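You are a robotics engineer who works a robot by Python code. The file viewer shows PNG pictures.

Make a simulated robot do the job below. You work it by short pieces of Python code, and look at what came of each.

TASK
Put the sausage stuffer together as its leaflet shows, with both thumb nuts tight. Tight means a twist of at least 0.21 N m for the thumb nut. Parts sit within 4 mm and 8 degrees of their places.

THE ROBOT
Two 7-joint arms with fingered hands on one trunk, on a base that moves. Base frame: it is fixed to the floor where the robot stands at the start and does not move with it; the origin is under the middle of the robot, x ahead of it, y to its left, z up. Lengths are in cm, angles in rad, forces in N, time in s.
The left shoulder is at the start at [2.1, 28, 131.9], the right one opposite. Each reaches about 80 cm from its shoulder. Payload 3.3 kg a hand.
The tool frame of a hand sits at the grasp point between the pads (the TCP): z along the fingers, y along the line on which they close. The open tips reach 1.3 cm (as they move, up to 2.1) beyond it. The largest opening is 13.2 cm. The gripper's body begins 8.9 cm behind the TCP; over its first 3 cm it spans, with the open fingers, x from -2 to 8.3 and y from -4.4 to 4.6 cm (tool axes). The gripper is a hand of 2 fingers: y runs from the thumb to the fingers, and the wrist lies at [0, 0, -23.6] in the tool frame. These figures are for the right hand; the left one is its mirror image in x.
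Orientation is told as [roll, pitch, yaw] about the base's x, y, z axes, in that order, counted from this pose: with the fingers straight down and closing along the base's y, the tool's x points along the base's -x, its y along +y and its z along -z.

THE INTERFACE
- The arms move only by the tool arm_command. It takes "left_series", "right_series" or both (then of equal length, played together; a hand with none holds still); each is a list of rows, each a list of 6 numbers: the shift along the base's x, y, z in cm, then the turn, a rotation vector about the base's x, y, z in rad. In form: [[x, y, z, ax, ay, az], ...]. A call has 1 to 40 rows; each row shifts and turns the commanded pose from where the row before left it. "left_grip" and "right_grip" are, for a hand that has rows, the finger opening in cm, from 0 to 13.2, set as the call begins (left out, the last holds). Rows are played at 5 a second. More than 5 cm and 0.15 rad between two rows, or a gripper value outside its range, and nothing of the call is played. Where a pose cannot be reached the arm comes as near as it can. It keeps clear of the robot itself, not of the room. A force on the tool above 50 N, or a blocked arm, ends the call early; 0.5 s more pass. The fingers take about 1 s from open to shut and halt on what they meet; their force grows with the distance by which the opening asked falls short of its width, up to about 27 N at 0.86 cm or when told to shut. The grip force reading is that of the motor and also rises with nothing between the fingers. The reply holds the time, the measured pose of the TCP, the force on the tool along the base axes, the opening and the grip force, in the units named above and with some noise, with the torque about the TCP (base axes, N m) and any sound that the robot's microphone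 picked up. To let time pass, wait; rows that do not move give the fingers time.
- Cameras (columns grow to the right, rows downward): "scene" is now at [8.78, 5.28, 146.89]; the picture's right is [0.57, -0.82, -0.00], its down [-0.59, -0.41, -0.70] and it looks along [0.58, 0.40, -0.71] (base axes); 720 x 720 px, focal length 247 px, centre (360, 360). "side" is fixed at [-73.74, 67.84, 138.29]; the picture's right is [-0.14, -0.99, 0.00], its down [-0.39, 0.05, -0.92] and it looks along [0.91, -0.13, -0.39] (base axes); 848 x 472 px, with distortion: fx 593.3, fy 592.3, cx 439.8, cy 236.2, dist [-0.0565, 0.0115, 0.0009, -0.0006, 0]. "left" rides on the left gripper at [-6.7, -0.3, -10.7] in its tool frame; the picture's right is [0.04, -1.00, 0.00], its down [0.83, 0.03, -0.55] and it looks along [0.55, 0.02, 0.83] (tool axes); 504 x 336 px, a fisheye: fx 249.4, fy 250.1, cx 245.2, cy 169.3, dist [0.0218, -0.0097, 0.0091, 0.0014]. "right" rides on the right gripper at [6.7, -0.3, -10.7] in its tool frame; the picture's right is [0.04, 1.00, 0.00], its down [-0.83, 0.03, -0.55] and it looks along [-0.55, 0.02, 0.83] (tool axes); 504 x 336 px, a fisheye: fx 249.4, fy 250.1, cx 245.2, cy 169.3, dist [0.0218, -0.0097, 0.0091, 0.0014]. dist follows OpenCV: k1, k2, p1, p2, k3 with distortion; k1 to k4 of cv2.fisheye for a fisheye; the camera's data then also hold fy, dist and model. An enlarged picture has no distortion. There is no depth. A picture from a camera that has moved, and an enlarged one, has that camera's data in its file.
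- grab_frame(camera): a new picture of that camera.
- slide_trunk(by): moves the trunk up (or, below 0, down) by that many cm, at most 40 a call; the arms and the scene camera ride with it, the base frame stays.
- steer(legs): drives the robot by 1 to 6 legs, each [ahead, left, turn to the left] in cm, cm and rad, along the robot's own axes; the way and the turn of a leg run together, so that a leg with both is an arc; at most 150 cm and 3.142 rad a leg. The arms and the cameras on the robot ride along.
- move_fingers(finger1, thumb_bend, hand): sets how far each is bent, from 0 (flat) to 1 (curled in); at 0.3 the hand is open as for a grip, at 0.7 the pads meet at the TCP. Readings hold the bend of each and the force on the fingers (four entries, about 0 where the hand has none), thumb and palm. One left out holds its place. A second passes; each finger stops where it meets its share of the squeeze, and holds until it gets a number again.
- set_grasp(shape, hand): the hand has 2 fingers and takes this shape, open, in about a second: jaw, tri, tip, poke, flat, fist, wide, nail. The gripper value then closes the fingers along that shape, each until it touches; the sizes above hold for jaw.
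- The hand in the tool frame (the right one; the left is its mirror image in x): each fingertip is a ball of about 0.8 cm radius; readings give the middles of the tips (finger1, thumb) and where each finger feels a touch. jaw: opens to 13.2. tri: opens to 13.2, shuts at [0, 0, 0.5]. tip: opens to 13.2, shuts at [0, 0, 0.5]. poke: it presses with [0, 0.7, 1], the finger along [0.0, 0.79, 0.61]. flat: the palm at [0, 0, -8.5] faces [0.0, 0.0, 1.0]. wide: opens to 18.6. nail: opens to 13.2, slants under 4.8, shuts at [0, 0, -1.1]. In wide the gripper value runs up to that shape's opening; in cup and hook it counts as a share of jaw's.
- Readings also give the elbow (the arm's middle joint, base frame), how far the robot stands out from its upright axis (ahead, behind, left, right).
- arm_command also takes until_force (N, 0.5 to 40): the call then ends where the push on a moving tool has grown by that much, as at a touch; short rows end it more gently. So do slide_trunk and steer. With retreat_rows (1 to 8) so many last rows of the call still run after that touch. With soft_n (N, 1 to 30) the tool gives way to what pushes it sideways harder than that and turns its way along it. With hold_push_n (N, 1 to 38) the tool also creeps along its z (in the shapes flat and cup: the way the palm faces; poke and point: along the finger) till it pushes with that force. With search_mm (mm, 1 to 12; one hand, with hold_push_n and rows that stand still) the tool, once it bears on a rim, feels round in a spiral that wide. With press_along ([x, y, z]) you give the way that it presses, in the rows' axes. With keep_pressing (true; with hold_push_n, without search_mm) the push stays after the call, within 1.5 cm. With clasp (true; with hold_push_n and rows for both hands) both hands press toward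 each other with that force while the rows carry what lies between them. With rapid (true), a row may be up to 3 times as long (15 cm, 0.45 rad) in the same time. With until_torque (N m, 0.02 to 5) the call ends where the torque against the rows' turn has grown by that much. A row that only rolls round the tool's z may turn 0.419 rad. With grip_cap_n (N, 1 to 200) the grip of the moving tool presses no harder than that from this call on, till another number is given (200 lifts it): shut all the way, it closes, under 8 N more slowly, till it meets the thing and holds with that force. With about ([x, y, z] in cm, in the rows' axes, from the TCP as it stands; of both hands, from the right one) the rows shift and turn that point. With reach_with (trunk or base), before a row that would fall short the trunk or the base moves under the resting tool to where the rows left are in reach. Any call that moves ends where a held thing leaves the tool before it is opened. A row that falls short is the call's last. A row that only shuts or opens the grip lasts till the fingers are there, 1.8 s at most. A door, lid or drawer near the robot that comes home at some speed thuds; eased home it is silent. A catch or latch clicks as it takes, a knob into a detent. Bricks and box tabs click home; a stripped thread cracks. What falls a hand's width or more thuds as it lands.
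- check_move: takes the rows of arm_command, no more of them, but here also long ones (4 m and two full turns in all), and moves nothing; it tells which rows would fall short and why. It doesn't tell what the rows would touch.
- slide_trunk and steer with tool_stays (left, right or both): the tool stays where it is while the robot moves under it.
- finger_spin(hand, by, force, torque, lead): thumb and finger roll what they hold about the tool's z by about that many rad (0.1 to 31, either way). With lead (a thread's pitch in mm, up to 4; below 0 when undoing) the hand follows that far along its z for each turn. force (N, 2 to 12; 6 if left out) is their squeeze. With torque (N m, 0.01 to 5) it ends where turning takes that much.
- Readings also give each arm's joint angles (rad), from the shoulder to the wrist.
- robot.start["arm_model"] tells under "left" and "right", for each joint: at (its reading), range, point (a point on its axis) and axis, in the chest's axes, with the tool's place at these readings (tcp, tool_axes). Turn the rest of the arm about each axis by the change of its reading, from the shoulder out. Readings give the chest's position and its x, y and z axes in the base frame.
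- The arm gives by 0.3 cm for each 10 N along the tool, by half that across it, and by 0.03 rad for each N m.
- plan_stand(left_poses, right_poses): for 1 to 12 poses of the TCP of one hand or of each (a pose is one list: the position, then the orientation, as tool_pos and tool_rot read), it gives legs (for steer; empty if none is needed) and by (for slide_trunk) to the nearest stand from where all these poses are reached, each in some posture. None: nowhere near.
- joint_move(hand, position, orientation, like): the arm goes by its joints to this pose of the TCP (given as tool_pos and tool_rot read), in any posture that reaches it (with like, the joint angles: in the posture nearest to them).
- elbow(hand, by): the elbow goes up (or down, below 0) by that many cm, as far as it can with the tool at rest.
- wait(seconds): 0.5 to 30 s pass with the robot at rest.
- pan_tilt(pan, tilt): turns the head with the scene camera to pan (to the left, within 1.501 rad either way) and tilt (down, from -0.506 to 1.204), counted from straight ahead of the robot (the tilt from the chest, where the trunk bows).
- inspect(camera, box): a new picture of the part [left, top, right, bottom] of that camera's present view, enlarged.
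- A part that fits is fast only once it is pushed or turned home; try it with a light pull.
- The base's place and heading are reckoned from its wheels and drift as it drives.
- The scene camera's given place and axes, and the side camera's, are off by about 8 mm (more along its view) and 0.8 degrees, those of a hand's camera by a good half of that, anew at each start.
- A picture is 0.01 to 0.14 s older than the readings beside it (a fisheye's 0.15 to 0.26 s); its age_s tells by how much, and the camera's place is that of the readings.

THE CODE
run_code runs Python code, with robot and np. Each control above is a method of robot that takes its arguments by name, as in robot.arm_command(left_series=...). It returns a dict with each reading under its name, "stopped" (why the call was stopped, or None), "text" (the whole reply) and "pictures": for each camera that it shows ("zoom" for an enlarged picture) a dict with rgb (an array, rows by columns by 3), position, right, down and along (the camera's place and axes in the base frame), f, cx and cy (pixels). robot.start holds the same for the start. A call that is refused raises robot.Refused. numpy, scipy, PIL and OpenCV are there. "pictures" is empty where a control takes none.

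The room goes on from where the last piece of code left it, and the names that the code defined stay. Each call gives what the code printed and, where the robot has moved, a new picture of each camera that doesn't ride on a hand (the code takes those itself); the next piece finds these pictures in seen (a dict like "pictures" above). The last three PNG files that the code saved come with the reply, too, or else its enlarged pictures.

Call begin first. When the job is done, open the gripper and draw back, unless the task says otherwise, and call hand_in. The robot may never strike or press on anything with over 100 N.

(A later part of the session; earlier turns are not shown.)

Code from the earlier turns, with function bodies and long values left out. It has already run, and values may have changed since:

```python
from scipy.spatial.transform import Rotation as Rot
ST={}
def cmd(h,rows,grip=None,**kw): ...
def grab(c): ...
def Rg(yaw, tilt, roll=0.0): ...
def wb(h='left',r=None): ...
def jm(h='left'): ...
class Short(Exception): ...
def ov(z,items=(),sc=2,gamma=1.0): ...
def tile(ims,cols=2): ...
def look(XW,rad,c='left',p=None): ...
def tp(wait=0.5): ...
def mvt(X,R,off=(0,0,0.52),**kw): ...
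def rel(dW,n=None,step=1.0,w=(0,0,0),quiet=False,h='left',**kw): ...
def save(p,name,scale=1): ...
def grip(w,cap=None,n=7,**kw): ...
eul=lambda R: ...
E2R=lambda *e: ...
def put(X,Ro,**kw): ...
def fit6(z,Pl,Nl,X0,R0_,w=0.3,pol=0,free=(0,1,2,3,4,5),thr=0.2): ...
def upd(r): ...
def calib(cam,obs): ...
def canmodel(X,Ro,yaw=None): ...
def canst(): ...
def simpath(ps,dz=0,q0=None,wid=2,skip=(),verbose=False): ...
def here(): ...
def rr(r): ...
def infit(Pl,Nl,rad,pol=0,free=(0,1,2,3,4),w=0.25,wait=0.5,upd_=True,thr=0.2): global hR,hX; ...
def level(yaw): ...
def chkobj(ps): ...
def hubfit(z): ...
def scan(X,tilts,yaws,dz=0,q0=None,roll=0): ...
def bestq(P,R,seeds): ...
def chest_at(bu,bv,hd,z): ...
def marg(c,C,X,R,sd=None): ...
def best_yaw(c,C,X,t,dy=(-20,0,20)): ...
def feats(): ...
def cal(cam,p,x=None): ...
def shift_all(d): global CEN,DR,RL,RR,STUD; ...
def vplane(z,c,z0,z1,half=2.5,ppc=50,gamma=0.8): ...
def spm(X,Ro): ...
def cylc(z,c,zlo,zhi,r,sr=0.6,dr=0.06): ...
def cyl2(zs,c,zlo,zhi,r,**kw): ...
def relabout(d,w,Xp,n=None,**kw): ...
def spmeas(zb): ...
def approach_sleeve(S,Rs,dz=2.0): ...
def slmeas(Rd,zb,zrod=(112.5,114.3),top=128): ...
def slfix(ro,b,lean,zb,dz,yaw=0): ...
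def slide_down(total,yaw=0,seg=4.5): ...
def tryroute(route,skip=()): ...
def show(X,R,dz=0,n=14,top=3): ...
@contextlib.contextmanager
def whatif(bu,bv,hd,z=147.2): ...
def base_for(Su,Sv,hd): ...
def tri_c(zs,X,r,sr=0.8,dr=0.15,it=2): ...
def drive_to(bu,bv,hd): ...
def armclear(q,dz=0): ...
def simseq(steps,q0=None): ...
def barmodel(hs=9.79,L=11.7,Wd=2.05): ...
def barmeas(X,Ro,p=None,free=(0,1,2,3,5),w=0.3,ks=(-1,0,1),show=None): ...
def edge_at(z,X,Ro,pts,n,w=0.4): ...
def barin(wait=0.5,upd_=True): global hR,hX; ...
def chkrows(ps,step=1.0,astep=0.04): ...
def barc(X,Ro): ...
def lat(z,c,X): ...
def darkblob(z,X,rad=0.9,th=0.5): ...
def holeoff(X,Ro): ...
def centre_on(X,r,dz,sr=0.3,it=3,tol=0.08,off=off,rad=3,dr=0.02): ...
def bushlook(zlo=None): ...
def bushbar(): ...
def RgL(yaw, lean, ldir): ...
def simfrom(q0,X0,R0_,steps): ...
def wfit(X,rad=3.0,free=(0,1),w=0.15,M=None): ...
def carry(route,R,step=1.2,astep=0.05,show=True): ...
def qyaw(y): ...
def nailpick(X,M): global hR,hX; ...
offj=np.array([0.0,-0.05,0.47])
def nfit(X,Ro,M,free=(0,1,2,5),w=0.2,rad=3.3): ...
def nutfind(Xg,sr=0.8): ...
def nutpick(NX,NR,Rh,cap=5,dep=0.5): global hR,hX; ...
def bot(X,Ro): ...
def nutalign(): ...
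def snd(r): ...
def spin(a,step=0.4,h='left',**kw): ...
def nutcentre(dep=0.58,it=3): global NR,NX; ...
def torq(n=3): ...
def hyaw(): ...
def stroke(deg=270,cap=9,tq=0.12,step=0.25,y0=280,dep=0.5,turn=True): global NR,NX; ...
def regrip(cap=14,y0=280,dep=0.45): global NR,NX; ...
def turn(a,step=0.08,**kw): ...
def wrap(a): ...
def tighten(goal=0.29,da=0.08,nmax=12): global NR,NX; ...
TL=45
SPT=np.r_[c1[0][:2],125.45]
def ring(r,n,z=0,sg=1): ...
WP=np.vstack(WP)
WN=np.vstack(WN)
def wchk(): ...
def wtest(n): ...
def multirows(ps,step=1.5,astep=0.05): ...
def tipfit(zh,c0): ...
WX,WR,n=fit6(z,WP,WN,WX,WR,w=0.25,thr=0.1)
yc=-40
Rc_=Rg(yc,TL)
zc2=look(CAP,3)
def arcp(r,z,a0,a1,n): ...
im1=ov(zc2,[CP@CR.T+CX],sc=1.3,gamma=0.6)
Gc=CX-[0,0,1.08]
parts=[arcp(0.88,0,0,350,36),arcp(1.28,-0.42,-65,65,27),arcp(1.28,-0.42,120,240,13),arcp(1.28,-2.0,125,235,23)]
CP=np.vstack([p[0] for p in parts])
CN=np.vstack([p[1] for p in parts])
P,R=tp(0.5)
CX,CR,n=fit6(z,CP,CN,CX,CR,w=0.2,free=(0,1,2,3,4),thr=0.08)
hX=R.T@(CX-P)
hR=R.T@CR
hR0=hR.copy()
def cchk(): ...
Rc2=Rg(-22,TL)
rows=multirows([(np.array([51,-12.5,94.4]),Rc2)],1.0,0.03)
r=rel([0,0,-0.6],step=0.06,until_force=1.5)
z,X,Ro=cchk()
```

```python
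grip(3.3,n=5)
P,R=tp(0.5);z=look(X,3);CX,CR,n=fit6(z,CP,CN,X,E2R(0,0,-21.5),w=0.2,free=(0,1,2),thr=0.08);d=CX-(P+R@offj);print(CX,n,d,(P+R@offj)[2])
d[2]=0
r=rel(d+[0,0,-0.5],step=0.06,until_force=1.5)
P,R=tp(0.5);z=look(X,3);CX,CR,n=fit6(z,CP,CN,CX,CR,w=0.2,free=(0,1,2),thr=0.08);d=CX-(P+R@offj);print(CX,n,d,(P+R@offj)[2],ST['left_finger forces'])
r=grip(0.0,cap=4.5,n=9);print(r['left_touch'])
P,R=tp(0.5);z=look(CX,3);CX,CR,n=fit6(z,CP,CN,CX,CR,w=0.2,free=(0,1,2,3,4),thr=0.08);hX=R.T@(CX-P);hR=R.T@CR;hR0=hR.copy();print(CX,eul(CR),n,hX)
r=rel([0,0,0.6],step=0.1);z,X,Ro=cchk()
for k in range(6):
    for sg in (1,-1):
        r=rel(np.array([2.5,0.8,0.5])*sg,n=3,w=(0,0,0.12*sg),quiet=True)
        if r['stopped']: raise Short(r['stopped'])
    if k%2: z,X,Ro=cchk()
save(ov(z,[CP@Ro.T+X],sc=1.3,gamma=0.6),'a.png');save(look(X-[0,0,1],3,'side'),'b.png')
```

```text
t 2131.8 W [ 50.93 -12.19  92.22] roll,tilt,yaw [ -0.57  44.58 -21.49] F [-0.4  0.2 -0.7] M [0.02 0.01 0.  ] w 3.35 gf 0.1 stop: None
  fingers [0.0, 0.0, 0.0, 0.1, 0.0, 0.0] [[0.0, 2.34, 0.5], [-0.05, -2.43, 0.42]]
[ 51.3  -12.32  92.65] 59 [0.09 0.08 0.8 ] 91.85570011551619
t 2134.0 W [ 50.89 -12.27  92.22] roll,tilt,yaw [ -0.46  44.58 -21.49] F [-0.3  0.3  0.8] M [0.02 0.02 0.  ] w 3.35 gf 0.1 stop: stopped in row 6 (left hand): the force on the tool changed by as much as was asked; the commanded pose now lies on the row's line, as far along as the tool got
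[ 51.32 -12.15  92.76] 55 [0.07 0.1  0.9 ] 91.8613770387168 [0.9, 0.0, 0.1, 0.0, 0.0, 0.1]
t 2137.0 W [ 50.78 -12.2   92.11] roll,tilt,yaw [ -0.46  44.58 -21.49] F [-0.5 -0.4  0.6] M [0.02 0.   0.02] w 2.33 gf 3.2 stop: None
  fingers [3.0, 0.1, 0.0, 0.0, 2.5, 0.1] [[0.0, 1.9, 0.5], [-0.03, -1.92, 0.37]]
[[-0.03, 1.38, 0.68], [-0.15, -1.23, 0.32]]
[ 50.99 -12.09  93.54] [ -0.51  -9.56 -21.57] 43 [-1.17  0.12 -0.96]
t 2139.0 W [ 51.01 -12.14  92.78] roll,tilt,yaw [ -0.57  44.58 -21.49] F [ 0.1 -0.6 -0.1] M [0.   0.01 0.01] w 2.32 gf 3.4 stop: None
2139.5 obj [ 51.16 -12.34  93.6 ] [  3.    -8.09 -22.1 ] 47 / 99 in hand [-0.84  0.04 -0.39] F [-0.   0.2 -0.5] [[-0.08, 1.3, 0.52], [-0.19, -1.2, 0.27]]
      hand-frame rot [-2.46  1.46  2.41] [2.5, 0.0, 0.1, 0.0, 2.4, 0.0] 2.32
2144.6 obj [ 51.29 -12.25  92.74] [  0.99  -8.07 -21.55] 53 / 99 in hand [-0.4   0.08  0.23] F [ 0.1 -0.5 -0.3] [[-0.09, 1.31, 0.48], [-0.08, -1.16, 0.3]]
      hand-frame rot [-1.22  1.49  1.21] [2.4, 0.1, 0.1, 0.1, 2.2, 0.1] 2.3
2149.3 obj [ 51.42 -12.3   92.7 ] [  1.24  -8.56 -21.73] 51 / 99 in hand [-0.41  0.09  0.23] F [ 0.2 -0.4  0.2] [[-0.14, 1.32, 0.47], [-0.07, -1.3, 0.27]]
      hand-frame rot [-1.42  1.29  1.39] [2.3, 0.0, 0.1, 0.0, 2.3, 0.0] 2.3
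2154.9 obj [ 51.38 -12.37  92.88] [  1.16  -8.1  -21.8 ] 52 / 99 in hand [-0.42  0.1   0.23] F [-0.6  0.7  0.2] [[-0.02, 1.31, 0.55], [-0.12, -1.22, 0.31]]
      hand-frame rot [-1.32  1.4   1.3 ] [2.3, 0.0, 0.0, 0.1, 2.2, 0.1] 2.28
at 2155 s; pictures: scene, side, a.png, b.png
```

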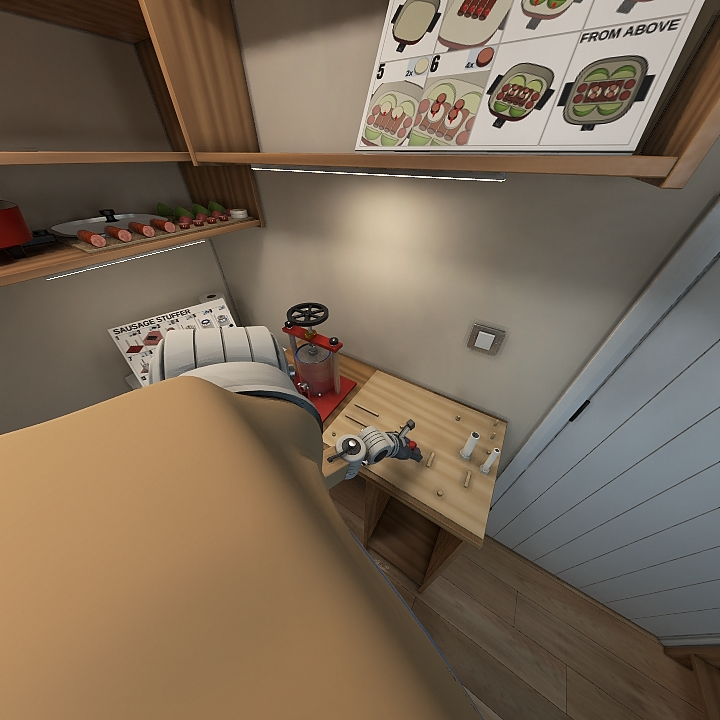

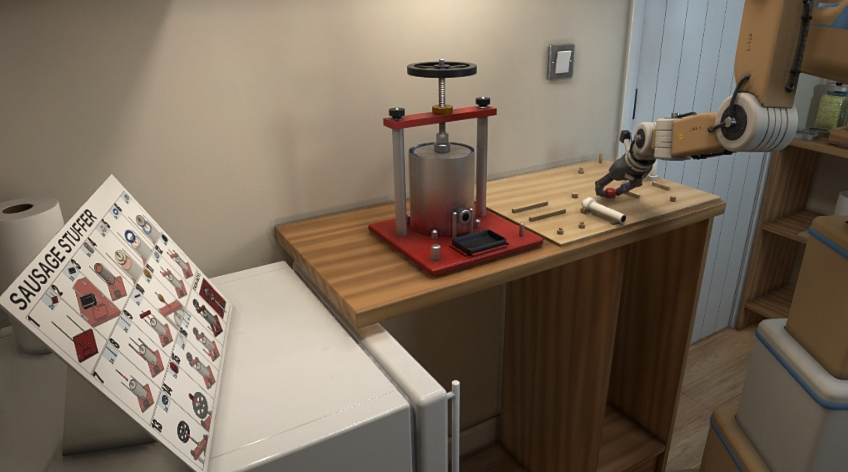

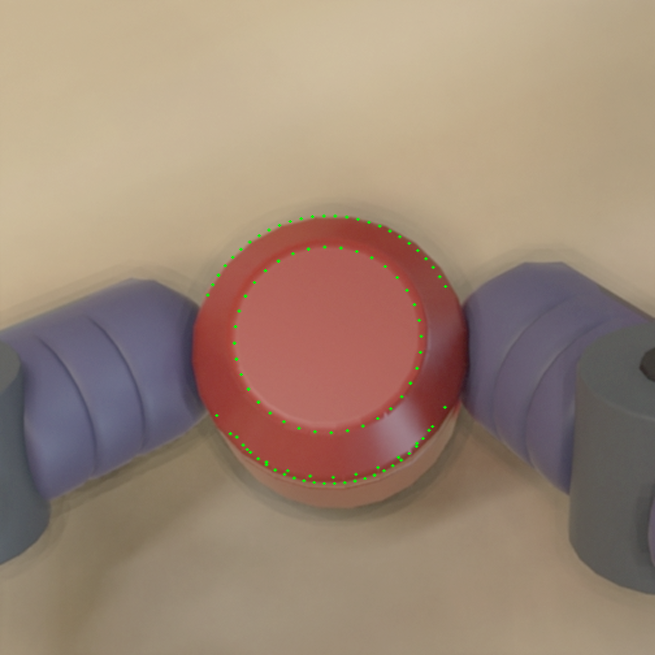

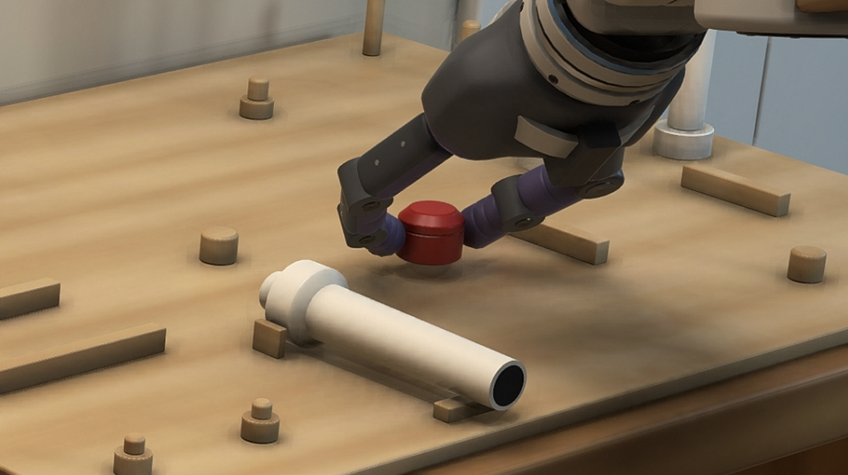

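```python
r=grip(0.0,cap=5,n=4);print(r['left_touch'])
P,R=tp(0.5);z=look(P+R@np.array([-0.62,0.08,-0.05]),3)
X=P+R@np.array([-0.62,0.08,-0.05]);Ro=E2R(0,0,hyaw())
X,Ro,n=fit6(z,CP,CN,X,Ro,w=0.12,free=(0,1,2),thr=0.08);print(X,n,R.T@(X-P))
X,Ro,n=fit6(z,CP,CN,X,Ro,w=0.06,free=(0,1,2,3,4),thr=0.08);print(X,eul(Ro),n,R.T@(X-P))
hX=R.T@(X-P);hR=R.T@Ro;hR0=hR.copy()
def cchk():
    z,X,Ro=infit(CP,CN,3,free=(0,1,2,3,4),w=0.07,thr=0.08);print('      hand-frame rot',np.degrees(Rot.from_matrix(hR@hR0.T).as_rotvec()).round(2),ST['left_finger forces'],ST['left_width']);return z,X,Ro
for k in range(4):
    for sg in (1,-1):
        r=rel(np.array([2.5,0.8,0.5])*sg,n=3,w=(0,0,0.12*sg),quiet=True)
        if r['stopped']: raise Short(r['stopped'])
    if k%2: z,X,Ro=cchk()
save(ov(z,[CP@Ro.T+X],sc=1.3,gamma=0.6),'a.png')
rtk=[(np.array([53,-11,99.]),Rg(-20,TL)),(np.array([61,-3,112.]),Rg(-6,TL)),(np.array([64,11,124.]),Rg(14,TL)),(np.array([62,20,128.8]),Rg(27,TL)),(np.array([57.3,30.3,128.8]),Rg(30,TL))]
rows=multirows(rtk,1.7,0.05);print(len(rows),robot.check_move(left_series=rows[:40])['text'].split('\n')[0])
simseq([(x,R,0) for x,R in rtk])
```

```text
t 2155.8 W [ 50.97 -12.29  92.9 ] roll,tilt,yaw [ -0.8   44.63 -21.03] F [ 0.1  0.1 -0.5] M [0.01 0.03 0.  ] w 2.28 gf 2.7 stop: None
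  fingers [2.3, 0.0, 0.0, 0.0, 2.2, 0.0] [[0.0, 1.9, 0.5], [-0.03, -1.92, 0.37]]
[[-0.17, 1.28, 0.48], [-0.17, -1.2, 0.29]]
[ 51.28 -12.37  93.36] 73 [-0.69  0.06 -0.18]
[ 51.27 -12.36  93.37] [ -0.16  -0.46 -21.03] 76 [-0.69  0.06 -0.2 ]
2161.1 obj [ 51.41 -12.44  93.41] [  0.47  -0.66 -21.28] 80 / 99 in hand [-0.7  -0.02 -0.23] F [-0.4 -0.1  0. ] [[-0.09, 1.3, 0.47], [-0.09, -1.32, 0.25]]
      hand-frame rot [-0.4   0.07  0.39] [2.4, 0.1, 0.1, 0.0, 2.4, 0.1] 2.42
2165.7 obj [ 51.13 -12.4   93.26] [  0.34  -0.59 -21.03] 78 / 99 in hand [-0.7   0.02 -0.23] F [-0.1 -1.4 -0.1] [[-0.06, 1.3, 0.48], [-0.09, -1.17, 0.28]]
      hand-frame rot [-0.09 -0.01  0.08] [2.1, 0.1, 0.1, 0.1, 2.1, 0.1] 2.47
40 every row is in reach
[ 53. -11.  99.] 0 [-0.25  0.21  0.14  1.77 -0.14 -0.76  1.91] m 0.53 (5.5, 'counter') elbow [ 13.33   6.61 119.16]
[ 61.  -3. 112.] 0 [ 0.04  0.24  0.57  1.93 -0.71 -1.21  2.28] m 0.58 (12.8, 'counter') elbow [ 20.94   4.12 119.55]
[ 64.  11. 124.] 0 [ 0.48  0.24  0.99  1.93 -0.78 -1.66  2.02] m 0.35 (15.0, 'wheel') elbow [ 30.56  -0.7  123.54]
[ 62.   20.  128.8] 0 [ 0.45  0.44  0.97  1.93 -0.46 -1.77  1.92] m 0.23 (13.8, 'wheel') elbow [ 31.79   4.82 125.29]
[ 57.3  30.3 128.8] 0 [ 0.45  0.51  1.26  1.89 -0.29 -1.75  1.51] m 0.24 (11.7, 'wheel') elbow [ 31.82   7.1  126.08]
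at 2166 s; pictures: scene, side, a.png
```

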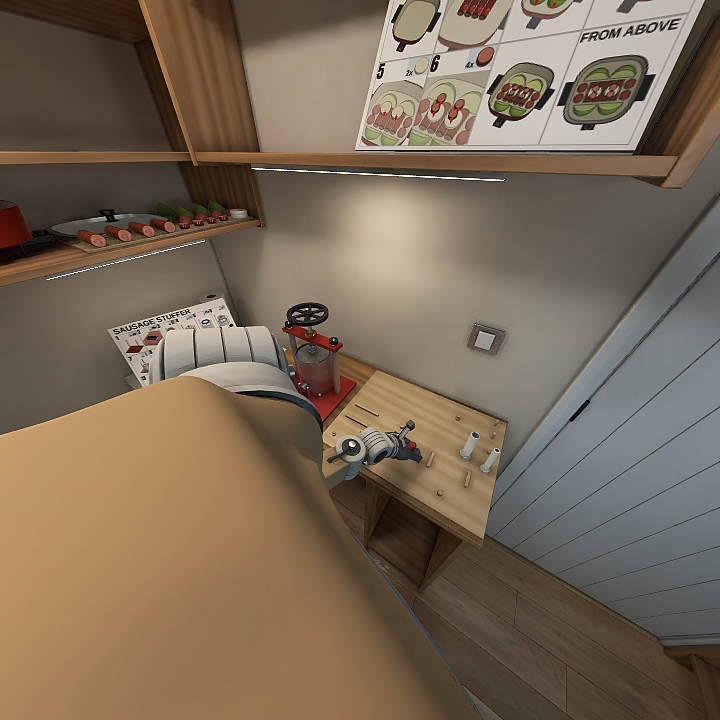

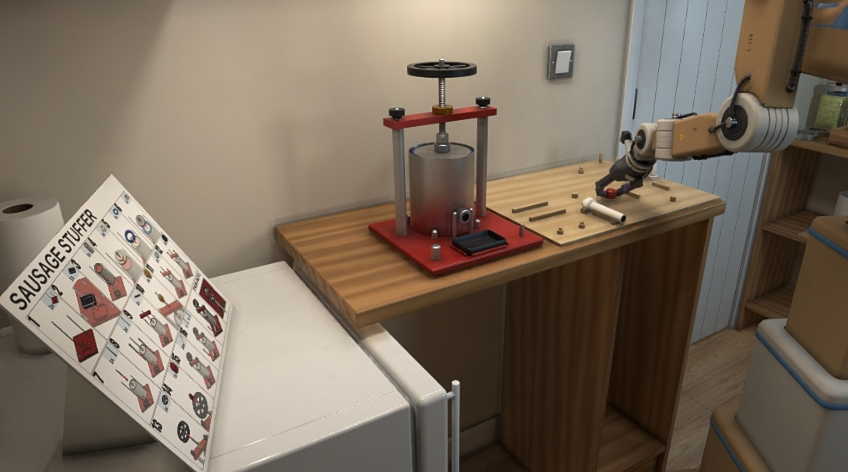

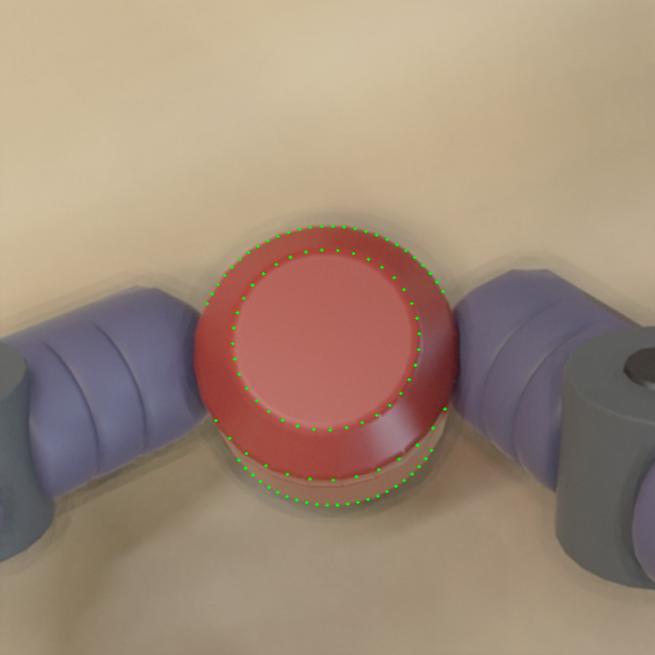

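```python
put(np.r_[X[:2],92.72+0.3],level(-21),step=0.2,astep=0.02,until_force=2)
r=rel([0,0,-0.6],step=0.06,until_force=1.5)
grip(3.4,n=5)
P,R=tp(0.5);z=look(P+R@hX,3);CX,CR,n=fit6(z,CP,CN,P+R@hX,E2R(0,0,hyaw()),w=0.15,free=(0,1,2),thr=0.08);d=CX-(P+R@offj);print(CX,n,d,(P+R@offj)[2],ST['left_finger forces'])
r=rel([d[0],d[1],0.1],step=0.06)
P,R=tp(0.5);z=look(CX,3);CX,CR,n=fit6(z,CP,CN,CX,CR,w=0.15,free=(0,1,2),thr=0.08);d=CX-(P+R@offj);print(CX,n,d,(P+R@offj)[2],ST['left_finger forces'])
r=grip(0.0,cap=4.5,n=9);print(r['left_touch'])
P,R=tp(0.5);z=look(CX,3);CX,CR,n=fit6(z,CP,CN,CX,CR,w=0.12,free=(0,1,2),thr=0.08);hX=R.T@(CX-P);hR=R.T@CR;hR0=hR.copy();print(CX,eul(CR),n,hX)
r=rel([0,0,0.6],step=0.1);z,X,Ro=cchk()
for k in range(6):
    for sg in (1,-1):
        r=rel(np.array([2.5,0.8,0.5])*sg,n=3,w=(0,0,0.12*sg),quiet=True)
        if r['stopped']: raise Short(r['stopped'])
    if k%2: z,X,Ro=cchk()
save(ov(z,[CP@Ro.T+X],sc=1.3,gamma=0.6),'a.png')
```

```text
t 2166.6 W [ 50.94 -12.35  92.42] roll,tilt,yaw [ -1.03  44.23 -20.11] F [-0.1  0.1  0.4] M [-0.02 -0.02  0.01] w 2.47 gf 3.0 stop: None
t 2168.4 W [ 50.96 -12.23  92.16] roll,tilt,yaw [ -1.03  44.23 -20.11] F [0.6 0.1 0.1] M [ 0.01 -0.03 -0.02] w 2.5 gf 3.1 stop: stopped in row 6 (left hand): the force on the tool changed by as much as was asked; the commanded pose now lies on the row's line, as far along as the tool got
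t 2170.1 W [ 50.96 -12.24  92.16] roll,tilt,yaw [ -1.03  44.23 -20.11] F [-1.8 -0.2  1.8] M [0.01 0.01 0.02] w 3.36 gf 0.1 stop: None
  fingers [1.2, 0.1, 0.0, 0.0, 0.0, 0.0] [[0.04, 2.41, 0.4], [0.0, -2.37, 0.29]]
[ 51.22 -12.4   92.66] 59 [ 0.06 -0.03  0.91] 91.75321389108335 [1.5, 0.0, 0.0, 0.0, 0.0, 0.0]
t 2171.3 W [ 51.09 -12.3   92.31] roll,tilt,yaw [ -0.97  44.12 -20.17] F [-1.   0.9  1. ] M [ 0.    0.01 -0.01] w 3.33 gf 0.1 stop: None
[ 51.27 -12.58  92.7 ] 61 [-0.06 -0.07  0.84] 91.86245972351281 [0.0, 0.0, 0.0, 0.1, 0.1, 0.0]
t 2174.3 W [ 51.11 -12.29  92.33] roll,tilt,yaw [ -0.97  44.23 -20.17] F [ 0.2 -0.1  0.1] M [-0.01  0.   -0.01] w 2.32 gf 4.2 stop: None
  fingers [3.8, 0.0, 0.1, 0.0, 3.7, 0.1] [[0.01, 1.87, 0.45], [-0.05, -1.94, 0.37]]
[[-0.04, 1.3, 0.47], [-0.11, -1.2, 0.26]]
[ 51.33 -12.41  92.73] [  0.     0.   -20.17] 68 [-0.59  0.04 -0.17]
t 2176.3 W [ 51.03 -12.28  92.84] roll,tilt,yaw [ -0.97  44.23 -20.17] F [ 0.4 -0.6 -0.2] M [ 0.04 -0.01 -0.02] w 2.32 gf 4.2 stop: None
2176.8 obj [ 51.43 -12.3   93.41] [ -0.94  -0.17 -20.14] 75 / 99 in hand [-0.59  0.05 -0.18] F [ 0.3 -0.3 -0.2] [[-0.06, 1.3, 0.51], [-0.09, -1.19, 0.27]]
      hand-frame rot [ 0.63 -0.23 -0.61] [3.8, 0.0, 0.0, 0.0, 3.6, 0.1] 2.32
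2181.5 obj [ 51.41 -12.29  93.37] [ -2.06  -0.27 -19.91] 74 / 99 in hand [-0.62 -0.01 -0.26] F [-0.5  0.7 -0.7] [[-0.13, 1.23, 0.42], [0.02, -1.31, 0.35]]
      hand-frame rot [ 1.36 -0.59 -1.31] [3.7, 0.1, 0.1, 0.0, 3.5, 0.1] 2.34
2186.4 obj [ 51.39 -12.27  93.31] [ -3.22  -0.28 -20.04] 72 / 99 in hand [-0.62  0.03 -0.23] F [-0.4 -0.7  0.2] [[-0.12, 1.29, 0.34], [-0.03, -1.28, 0.36]]
      hand-frame rot [ 2.16 -0.6  -2.09] [3.5, 0.1, 0.0, 0.1, 3.4, 0.0] 2.19
2190.8 obj [ 51.32 -12.34  93.45] [ -1.85  -0.53 -19.85] 74 / 99 in hand [-0.63 -0.01 -0.29] F [-0.3  0.   0. ] [[-0.12, 1.19, 0.4], [0.0, -1.22, 0.3]]
      hand-frame rot [ 1.3  -0.79 -1.23] [4.0, 0.0, 0.1, 0.0, 3.9, 0.0] 2.3
at 2191 s; pictures: scene, side, a.png
```

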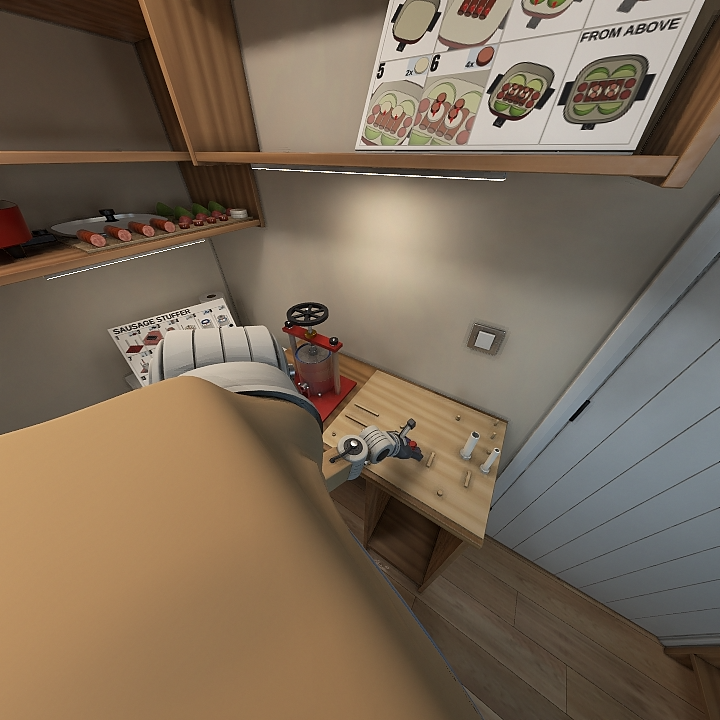

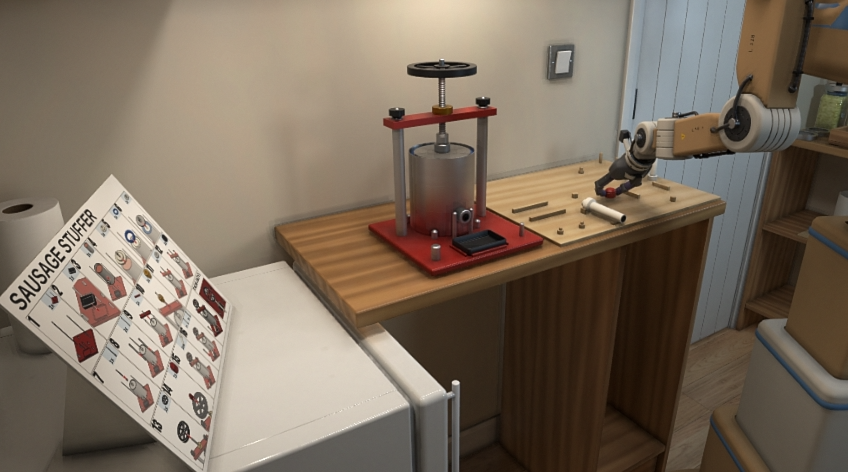

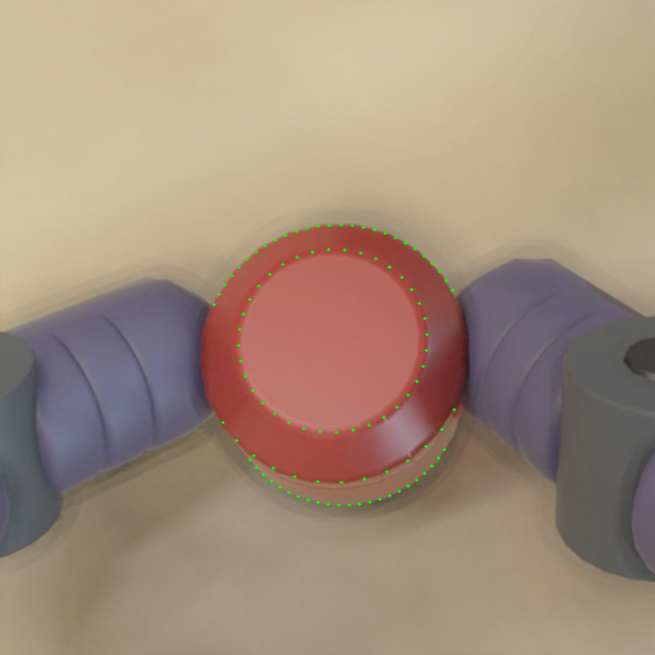

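```python
rows=multirows(rtk,1.7,0.05);t=robot.check_move(left_series=rows[:40])['text'].split('\n')[0];print(len(rows),t)
assert 'every row' in t and len(rows)<=40
r=cmd('left',rows);wb('left',r);snd(r);jm()
def capwheel():
    global hX,hR,WX,WR
    P,R=tp(0.5);p=grab('left');z=look(P+R@hX,3,p=p);zw=look(WX,8,p=p)
    X,Ro,n=fit6(z,CP,CN,P+R@hX,R@hR,w=0.07,free=(0,1,2,3,4),thr=0.08);hX=R.T@(X-P);hR=R.T@Ro
    m=np.linalg.norm(WP[:,:2],axis=1)>2.8
    WX,WR,nw=fit6(zw,WP[m],WN[m],WX,WR,w=0.3,free=(0,1,2,5),thr=0.1)
    B=X-2.0*Ro[:,2];print(ST['t'],'cap',X,eul(Ro),n,'bottom',B,'wheel',WX,nw,'d',WX[:2]-B[:2],'hX',hX,ST['left_finger forces'])
    return z,zw,X,Ro,B
if not r['stopped']:
    z,zw,X,Ro,B=capwheel()
    zsd=look(SPT+[0,0,1],3,'side')
    save(tile([ov(z,[CP@Ro.T+X],sc=1.3,gamma=0.7),ov(zw,[WP@WR.T+WX],sc=1.3,gamma=0.7)]),'a.png');save(ov(zsd,[],sc=1.5,gamma=0.7),'b.png')
```

```text
40 every row is in reach
t 2199.8 W [ 57.05  30.2  128.73] roll,tilt,yaw [-0.17 44.92 29.56] F [ 0.   1.  -0.5] M [-0.01  0.01  0.02] w 2.05 gf 4.3 stop: None
q [ 0.59  0.5   1.39  1.89 -0.67 -1.78  1.66] margin [1.74 0.9  1.17 0.63 0.79 0.22 1.34] elbow [ 34.16   5.55 127.16] chest z 147.22
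2200.3 cap [ 57.29  30.42 129.26] [-1.82 -1.37 30.26] 52 bottom [ 57.37  30.39 127.26] wheel [ 57.66  30.53 124.11] 134 d [0.29 0.14] hX [-0.65  0.08 -0.24] [3.6, 0.0, 0.0, 0.1, 3.6, 0.1]
at 2200 s; pictures: scene, side, a.png, b.png
```

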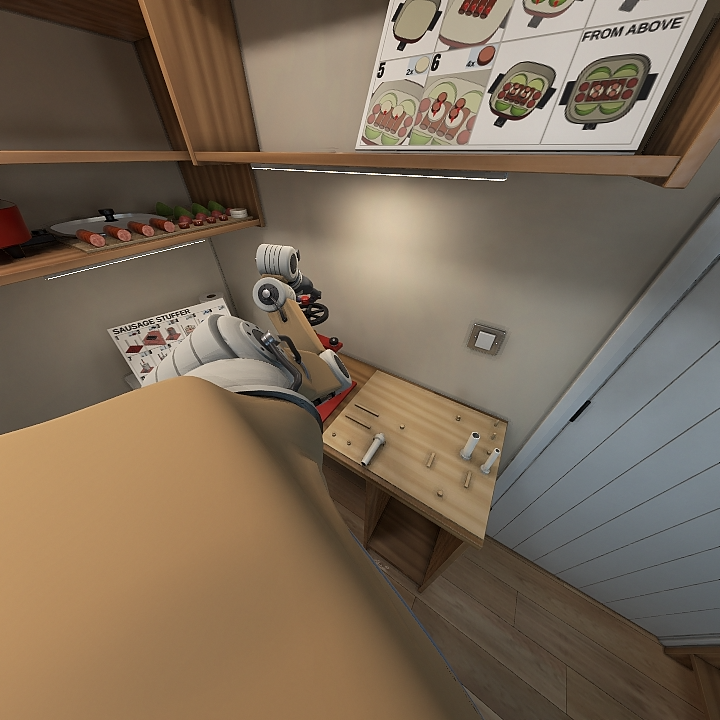

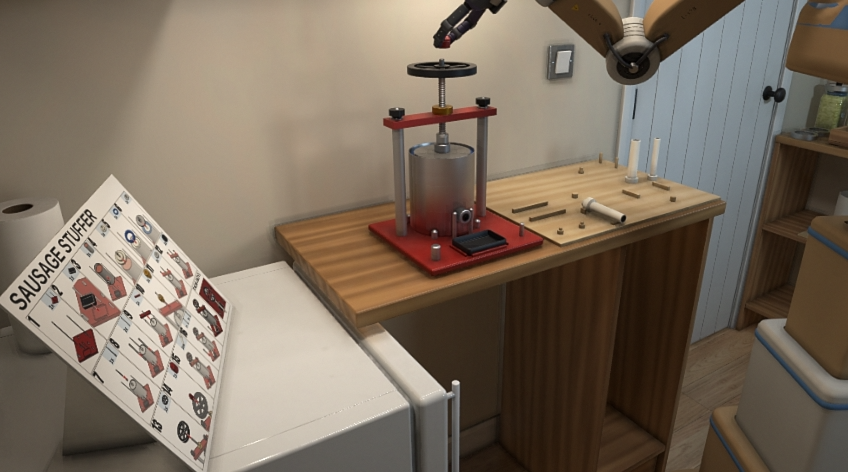

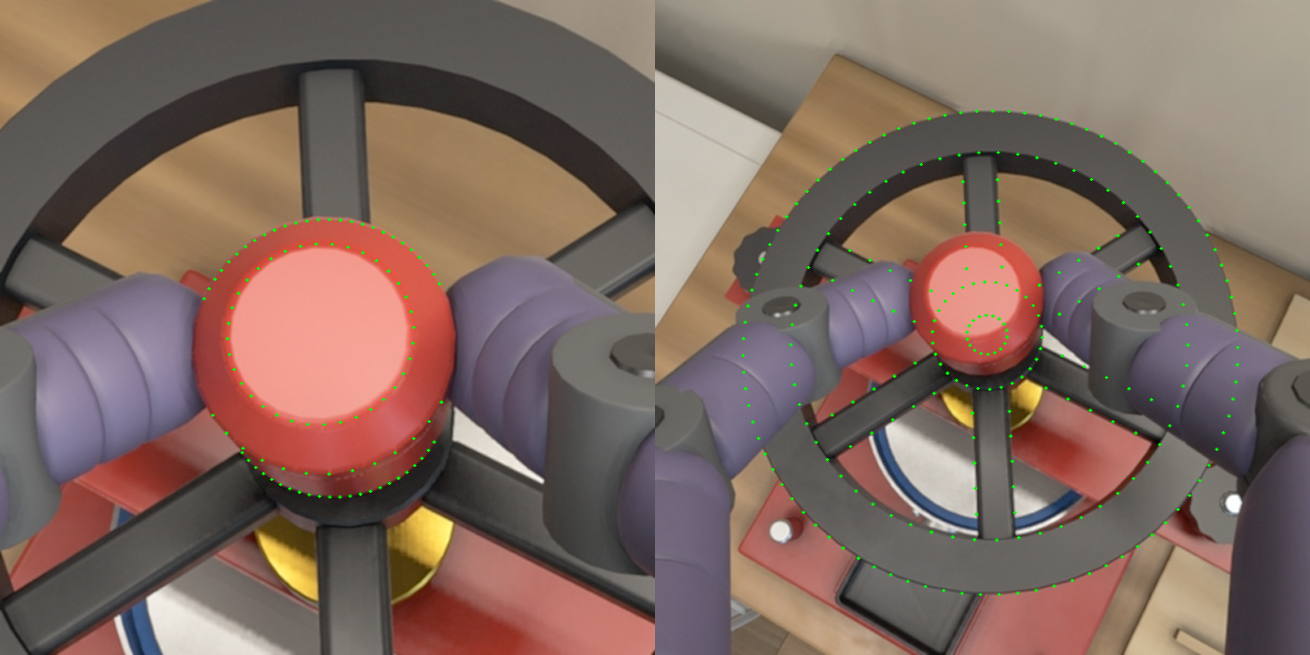

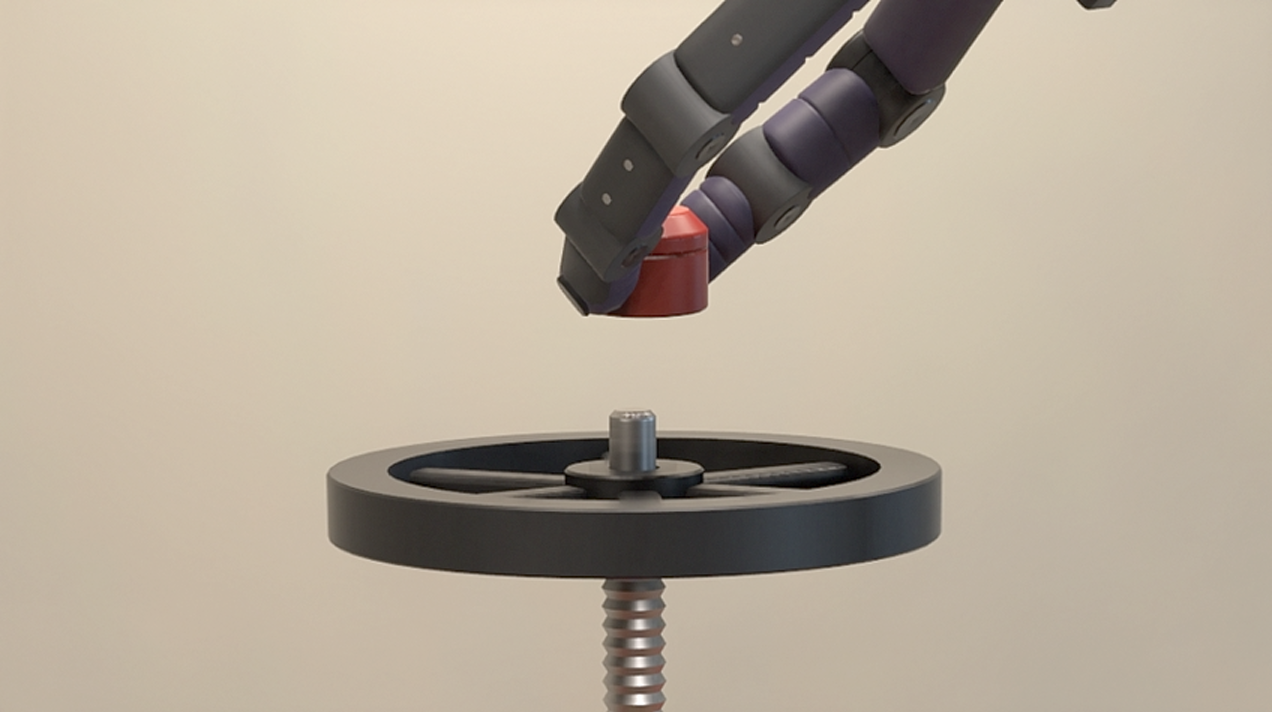

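```python
tipoff=np.array([0.02,0.035])
for it in range(4):
    d=np.r_[WX[:2]+tipoff-B[:2],WX[2]+1.3+0.35-B[2]]
    ax=np.cross(Ro[:,2],[0,0,1])*0.7
    if np.abs(d[:2]).max()<0.045 and it>0 and abs(d[2])<0.15: break
    if np.linalg.norm(ax)<0.012: ax=0*ax
    P,R=here()[0],None
    d=d-np.cross(ax,B-P)
    r=rel(d,step=0.25,w=ax,until_force=2,quiet=True)
    z,zw,X,Ro,B=capwheel()
    if r['stopped']: break
zsd=look(SPT+[0,0,1],3,'side');zsc=look(SPT+[0,0,1],3,'scene')
save(tile([ov(z,[CP@Ro.T+X],sc=1.4,gamma=0.7),zsc['rgb']]),'a.png');save(ov(zsd,[],sc=1.5,gamma=0.7),'b.png')
```

```text
2202.6 cap [ 57.71  30.74 127.99] [-0.77  1.25 30.17] 64 bottom [ 57.68  30.69 125.99] wheel [ 57.7   30.54 124.29] 147 d [ 0.02 -0.16] hX [-0.66  0.07 -0.17] [3.6, 0.0, 0.0, 0.0, 3.6, 0.1]
2203.7 cap [ 57.76  30.5  127.84] [-0.22  0.36 30.23] 61 bottom [ 57.75  30.49 125.84] wheel [ 57.68  30.48 124.2 ] 142 d [-0.07 -0.01] hX [-0.67  0.08 -0.17] [3.6, 0.1, 0.0, 0.1, 3.6, 0.0]
2204.7 cap [ 57.72  30.5  127.85] [-0.37  0.47 30.23] 63 bottom [ 57.71  30.48 125.85] wheel [ 57.68  30.48 124.18] 137 d [-0.02  0.  ] hX [-0.66  0.08 -0.15] [3.6, 0.0, 0.1, 0.1, 3.5, 0.0]
at 2205 s; pictures: scene, side, a.png, b.png
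```

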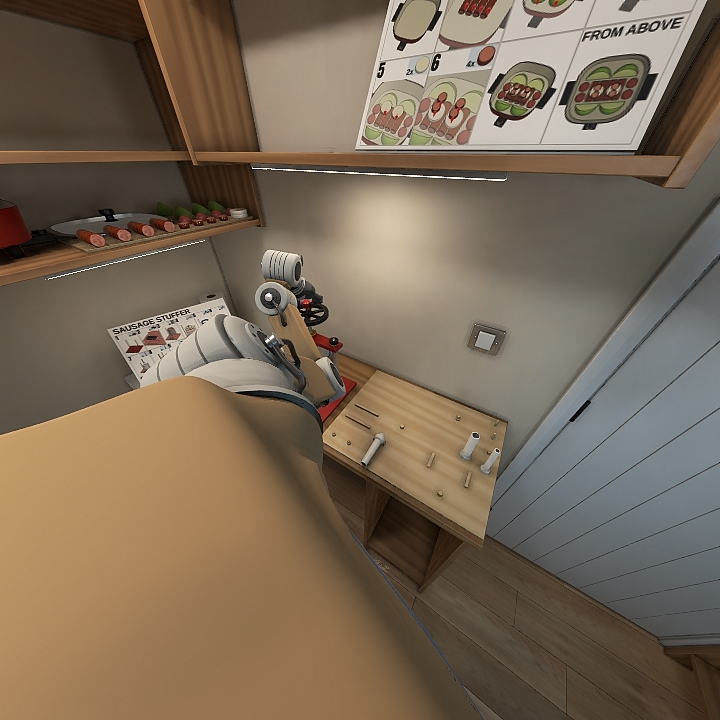

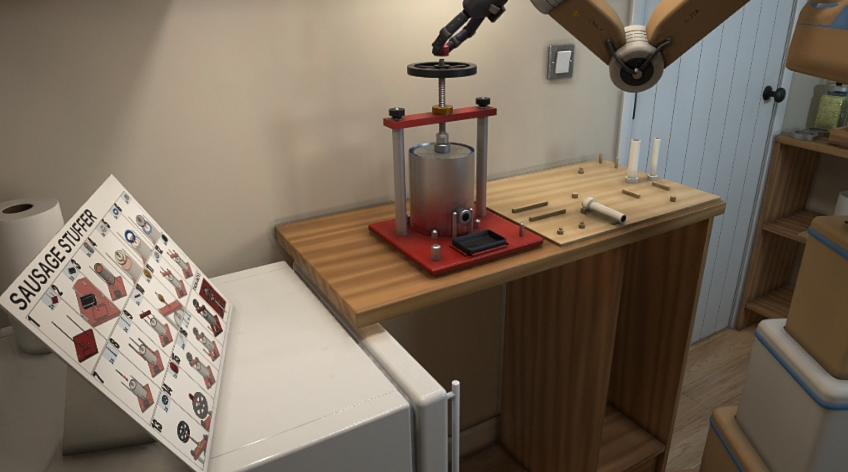

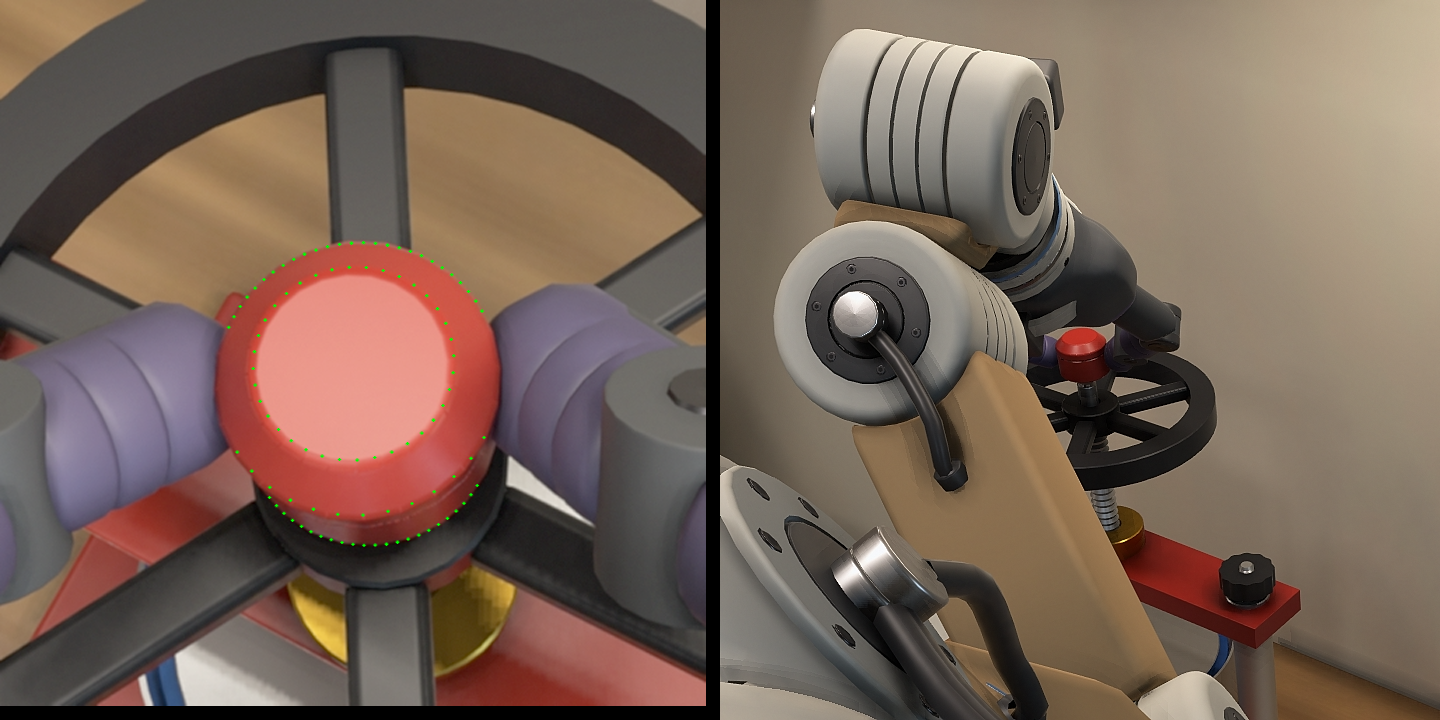

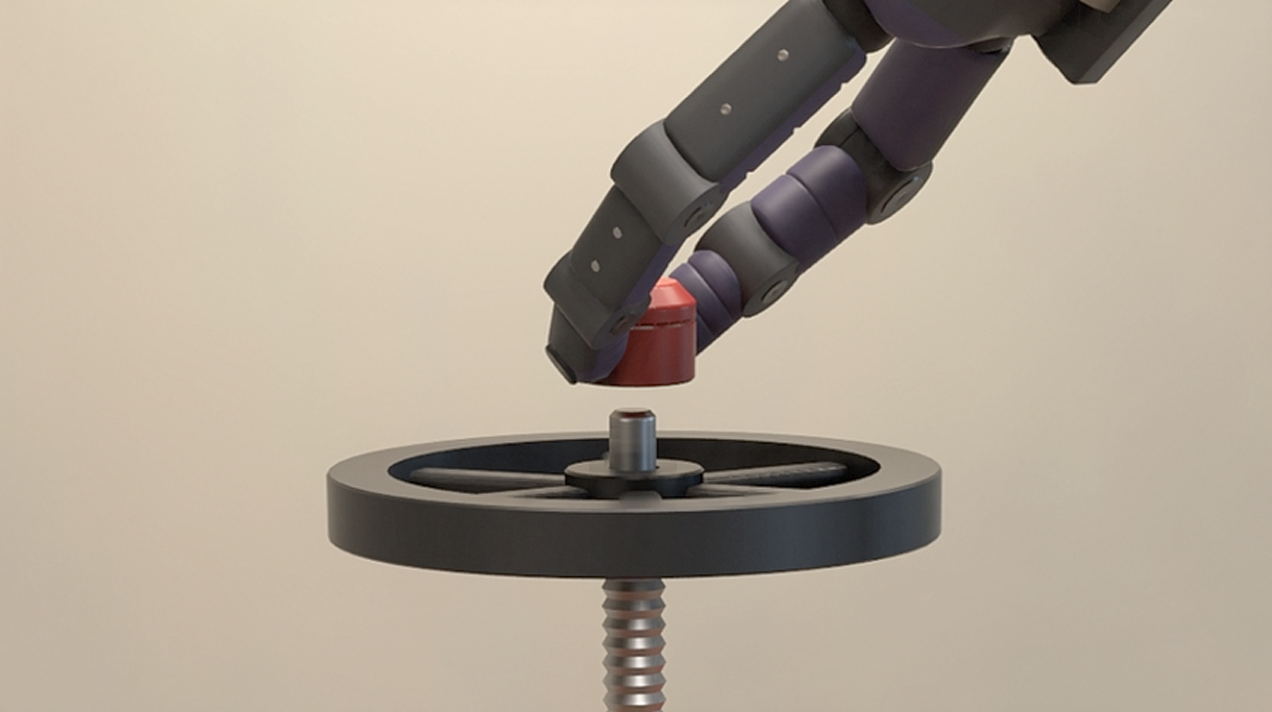

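```python
r=rel([0.01,0.02,-1.1],step=0.07,until_force=1.8);snd(r)
z,zw,X,Ro,B=capwheel()
if not r['stopped']:
    r=rel([0,0,-1.2],step=0.07,until_force=1.8);snd(r)
    z,zw,X,Ro,B=capwheel()
zsd=look(SPT+[0,0,0],3,'side');zsc=look(SPT+[0,0,0],3,'scene')
save(tile([ov(z,[CP@Ro.T+X],sc=1.4,gamma=0.7),zsc['rgb']]),'a.png');save(ov(zsd,[],sc=1.5,gamma=0.7),'b.png')
```

```text
t 2208.2 W [ 57.63  30.42 126.15] roll,tilt,yaw [ 2.12 44.86 27.96] F [0.7 0.5 0. ] M [0.01 0.04 0.04] w 2.05 gf 4.9 stop: None
2208.7 cap [ 57.7   30.59 126.71] [-0.07 -0.83 30.26] 62 bottom [ 57.73  30.61 124.71] wheel [ 57.73  30.58 124.16] 144 d [ 0.01 -0.03] hX [-0.66  0.1  -0.18] [4.5, 0.0, 0.1, 0.0, 4.0, 0.0]
t 2210.7 W [ 57.57  30.23 125.63] roll,tilt,yaw [ 2.29 44.81 28.19] F [ 0.2  1.6 -1.2] M [0.01 0.02 0.  ] w 2.11 gf 4.1 stop: stopped in row 8 (left hand): the force on the tool changed by as much as was asked; the commanded pose now lies on the row's line, as far along as the tool got
2211.2 cap [ 57.79  30.62 126.23] [ 0.74 -0.6  30.18] 59 bottom [ 57.8   30.65 124.23] wheel [ 57.75  30.62 124.13] 140 d [-0.05 -0.03] hX [-0.66  0.06 -0.18] [4.5, 0.0, 0.1, 0.1, 3.6, 0.0]
at 2211 s; pictures: scene, side, a.png, b.png
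```

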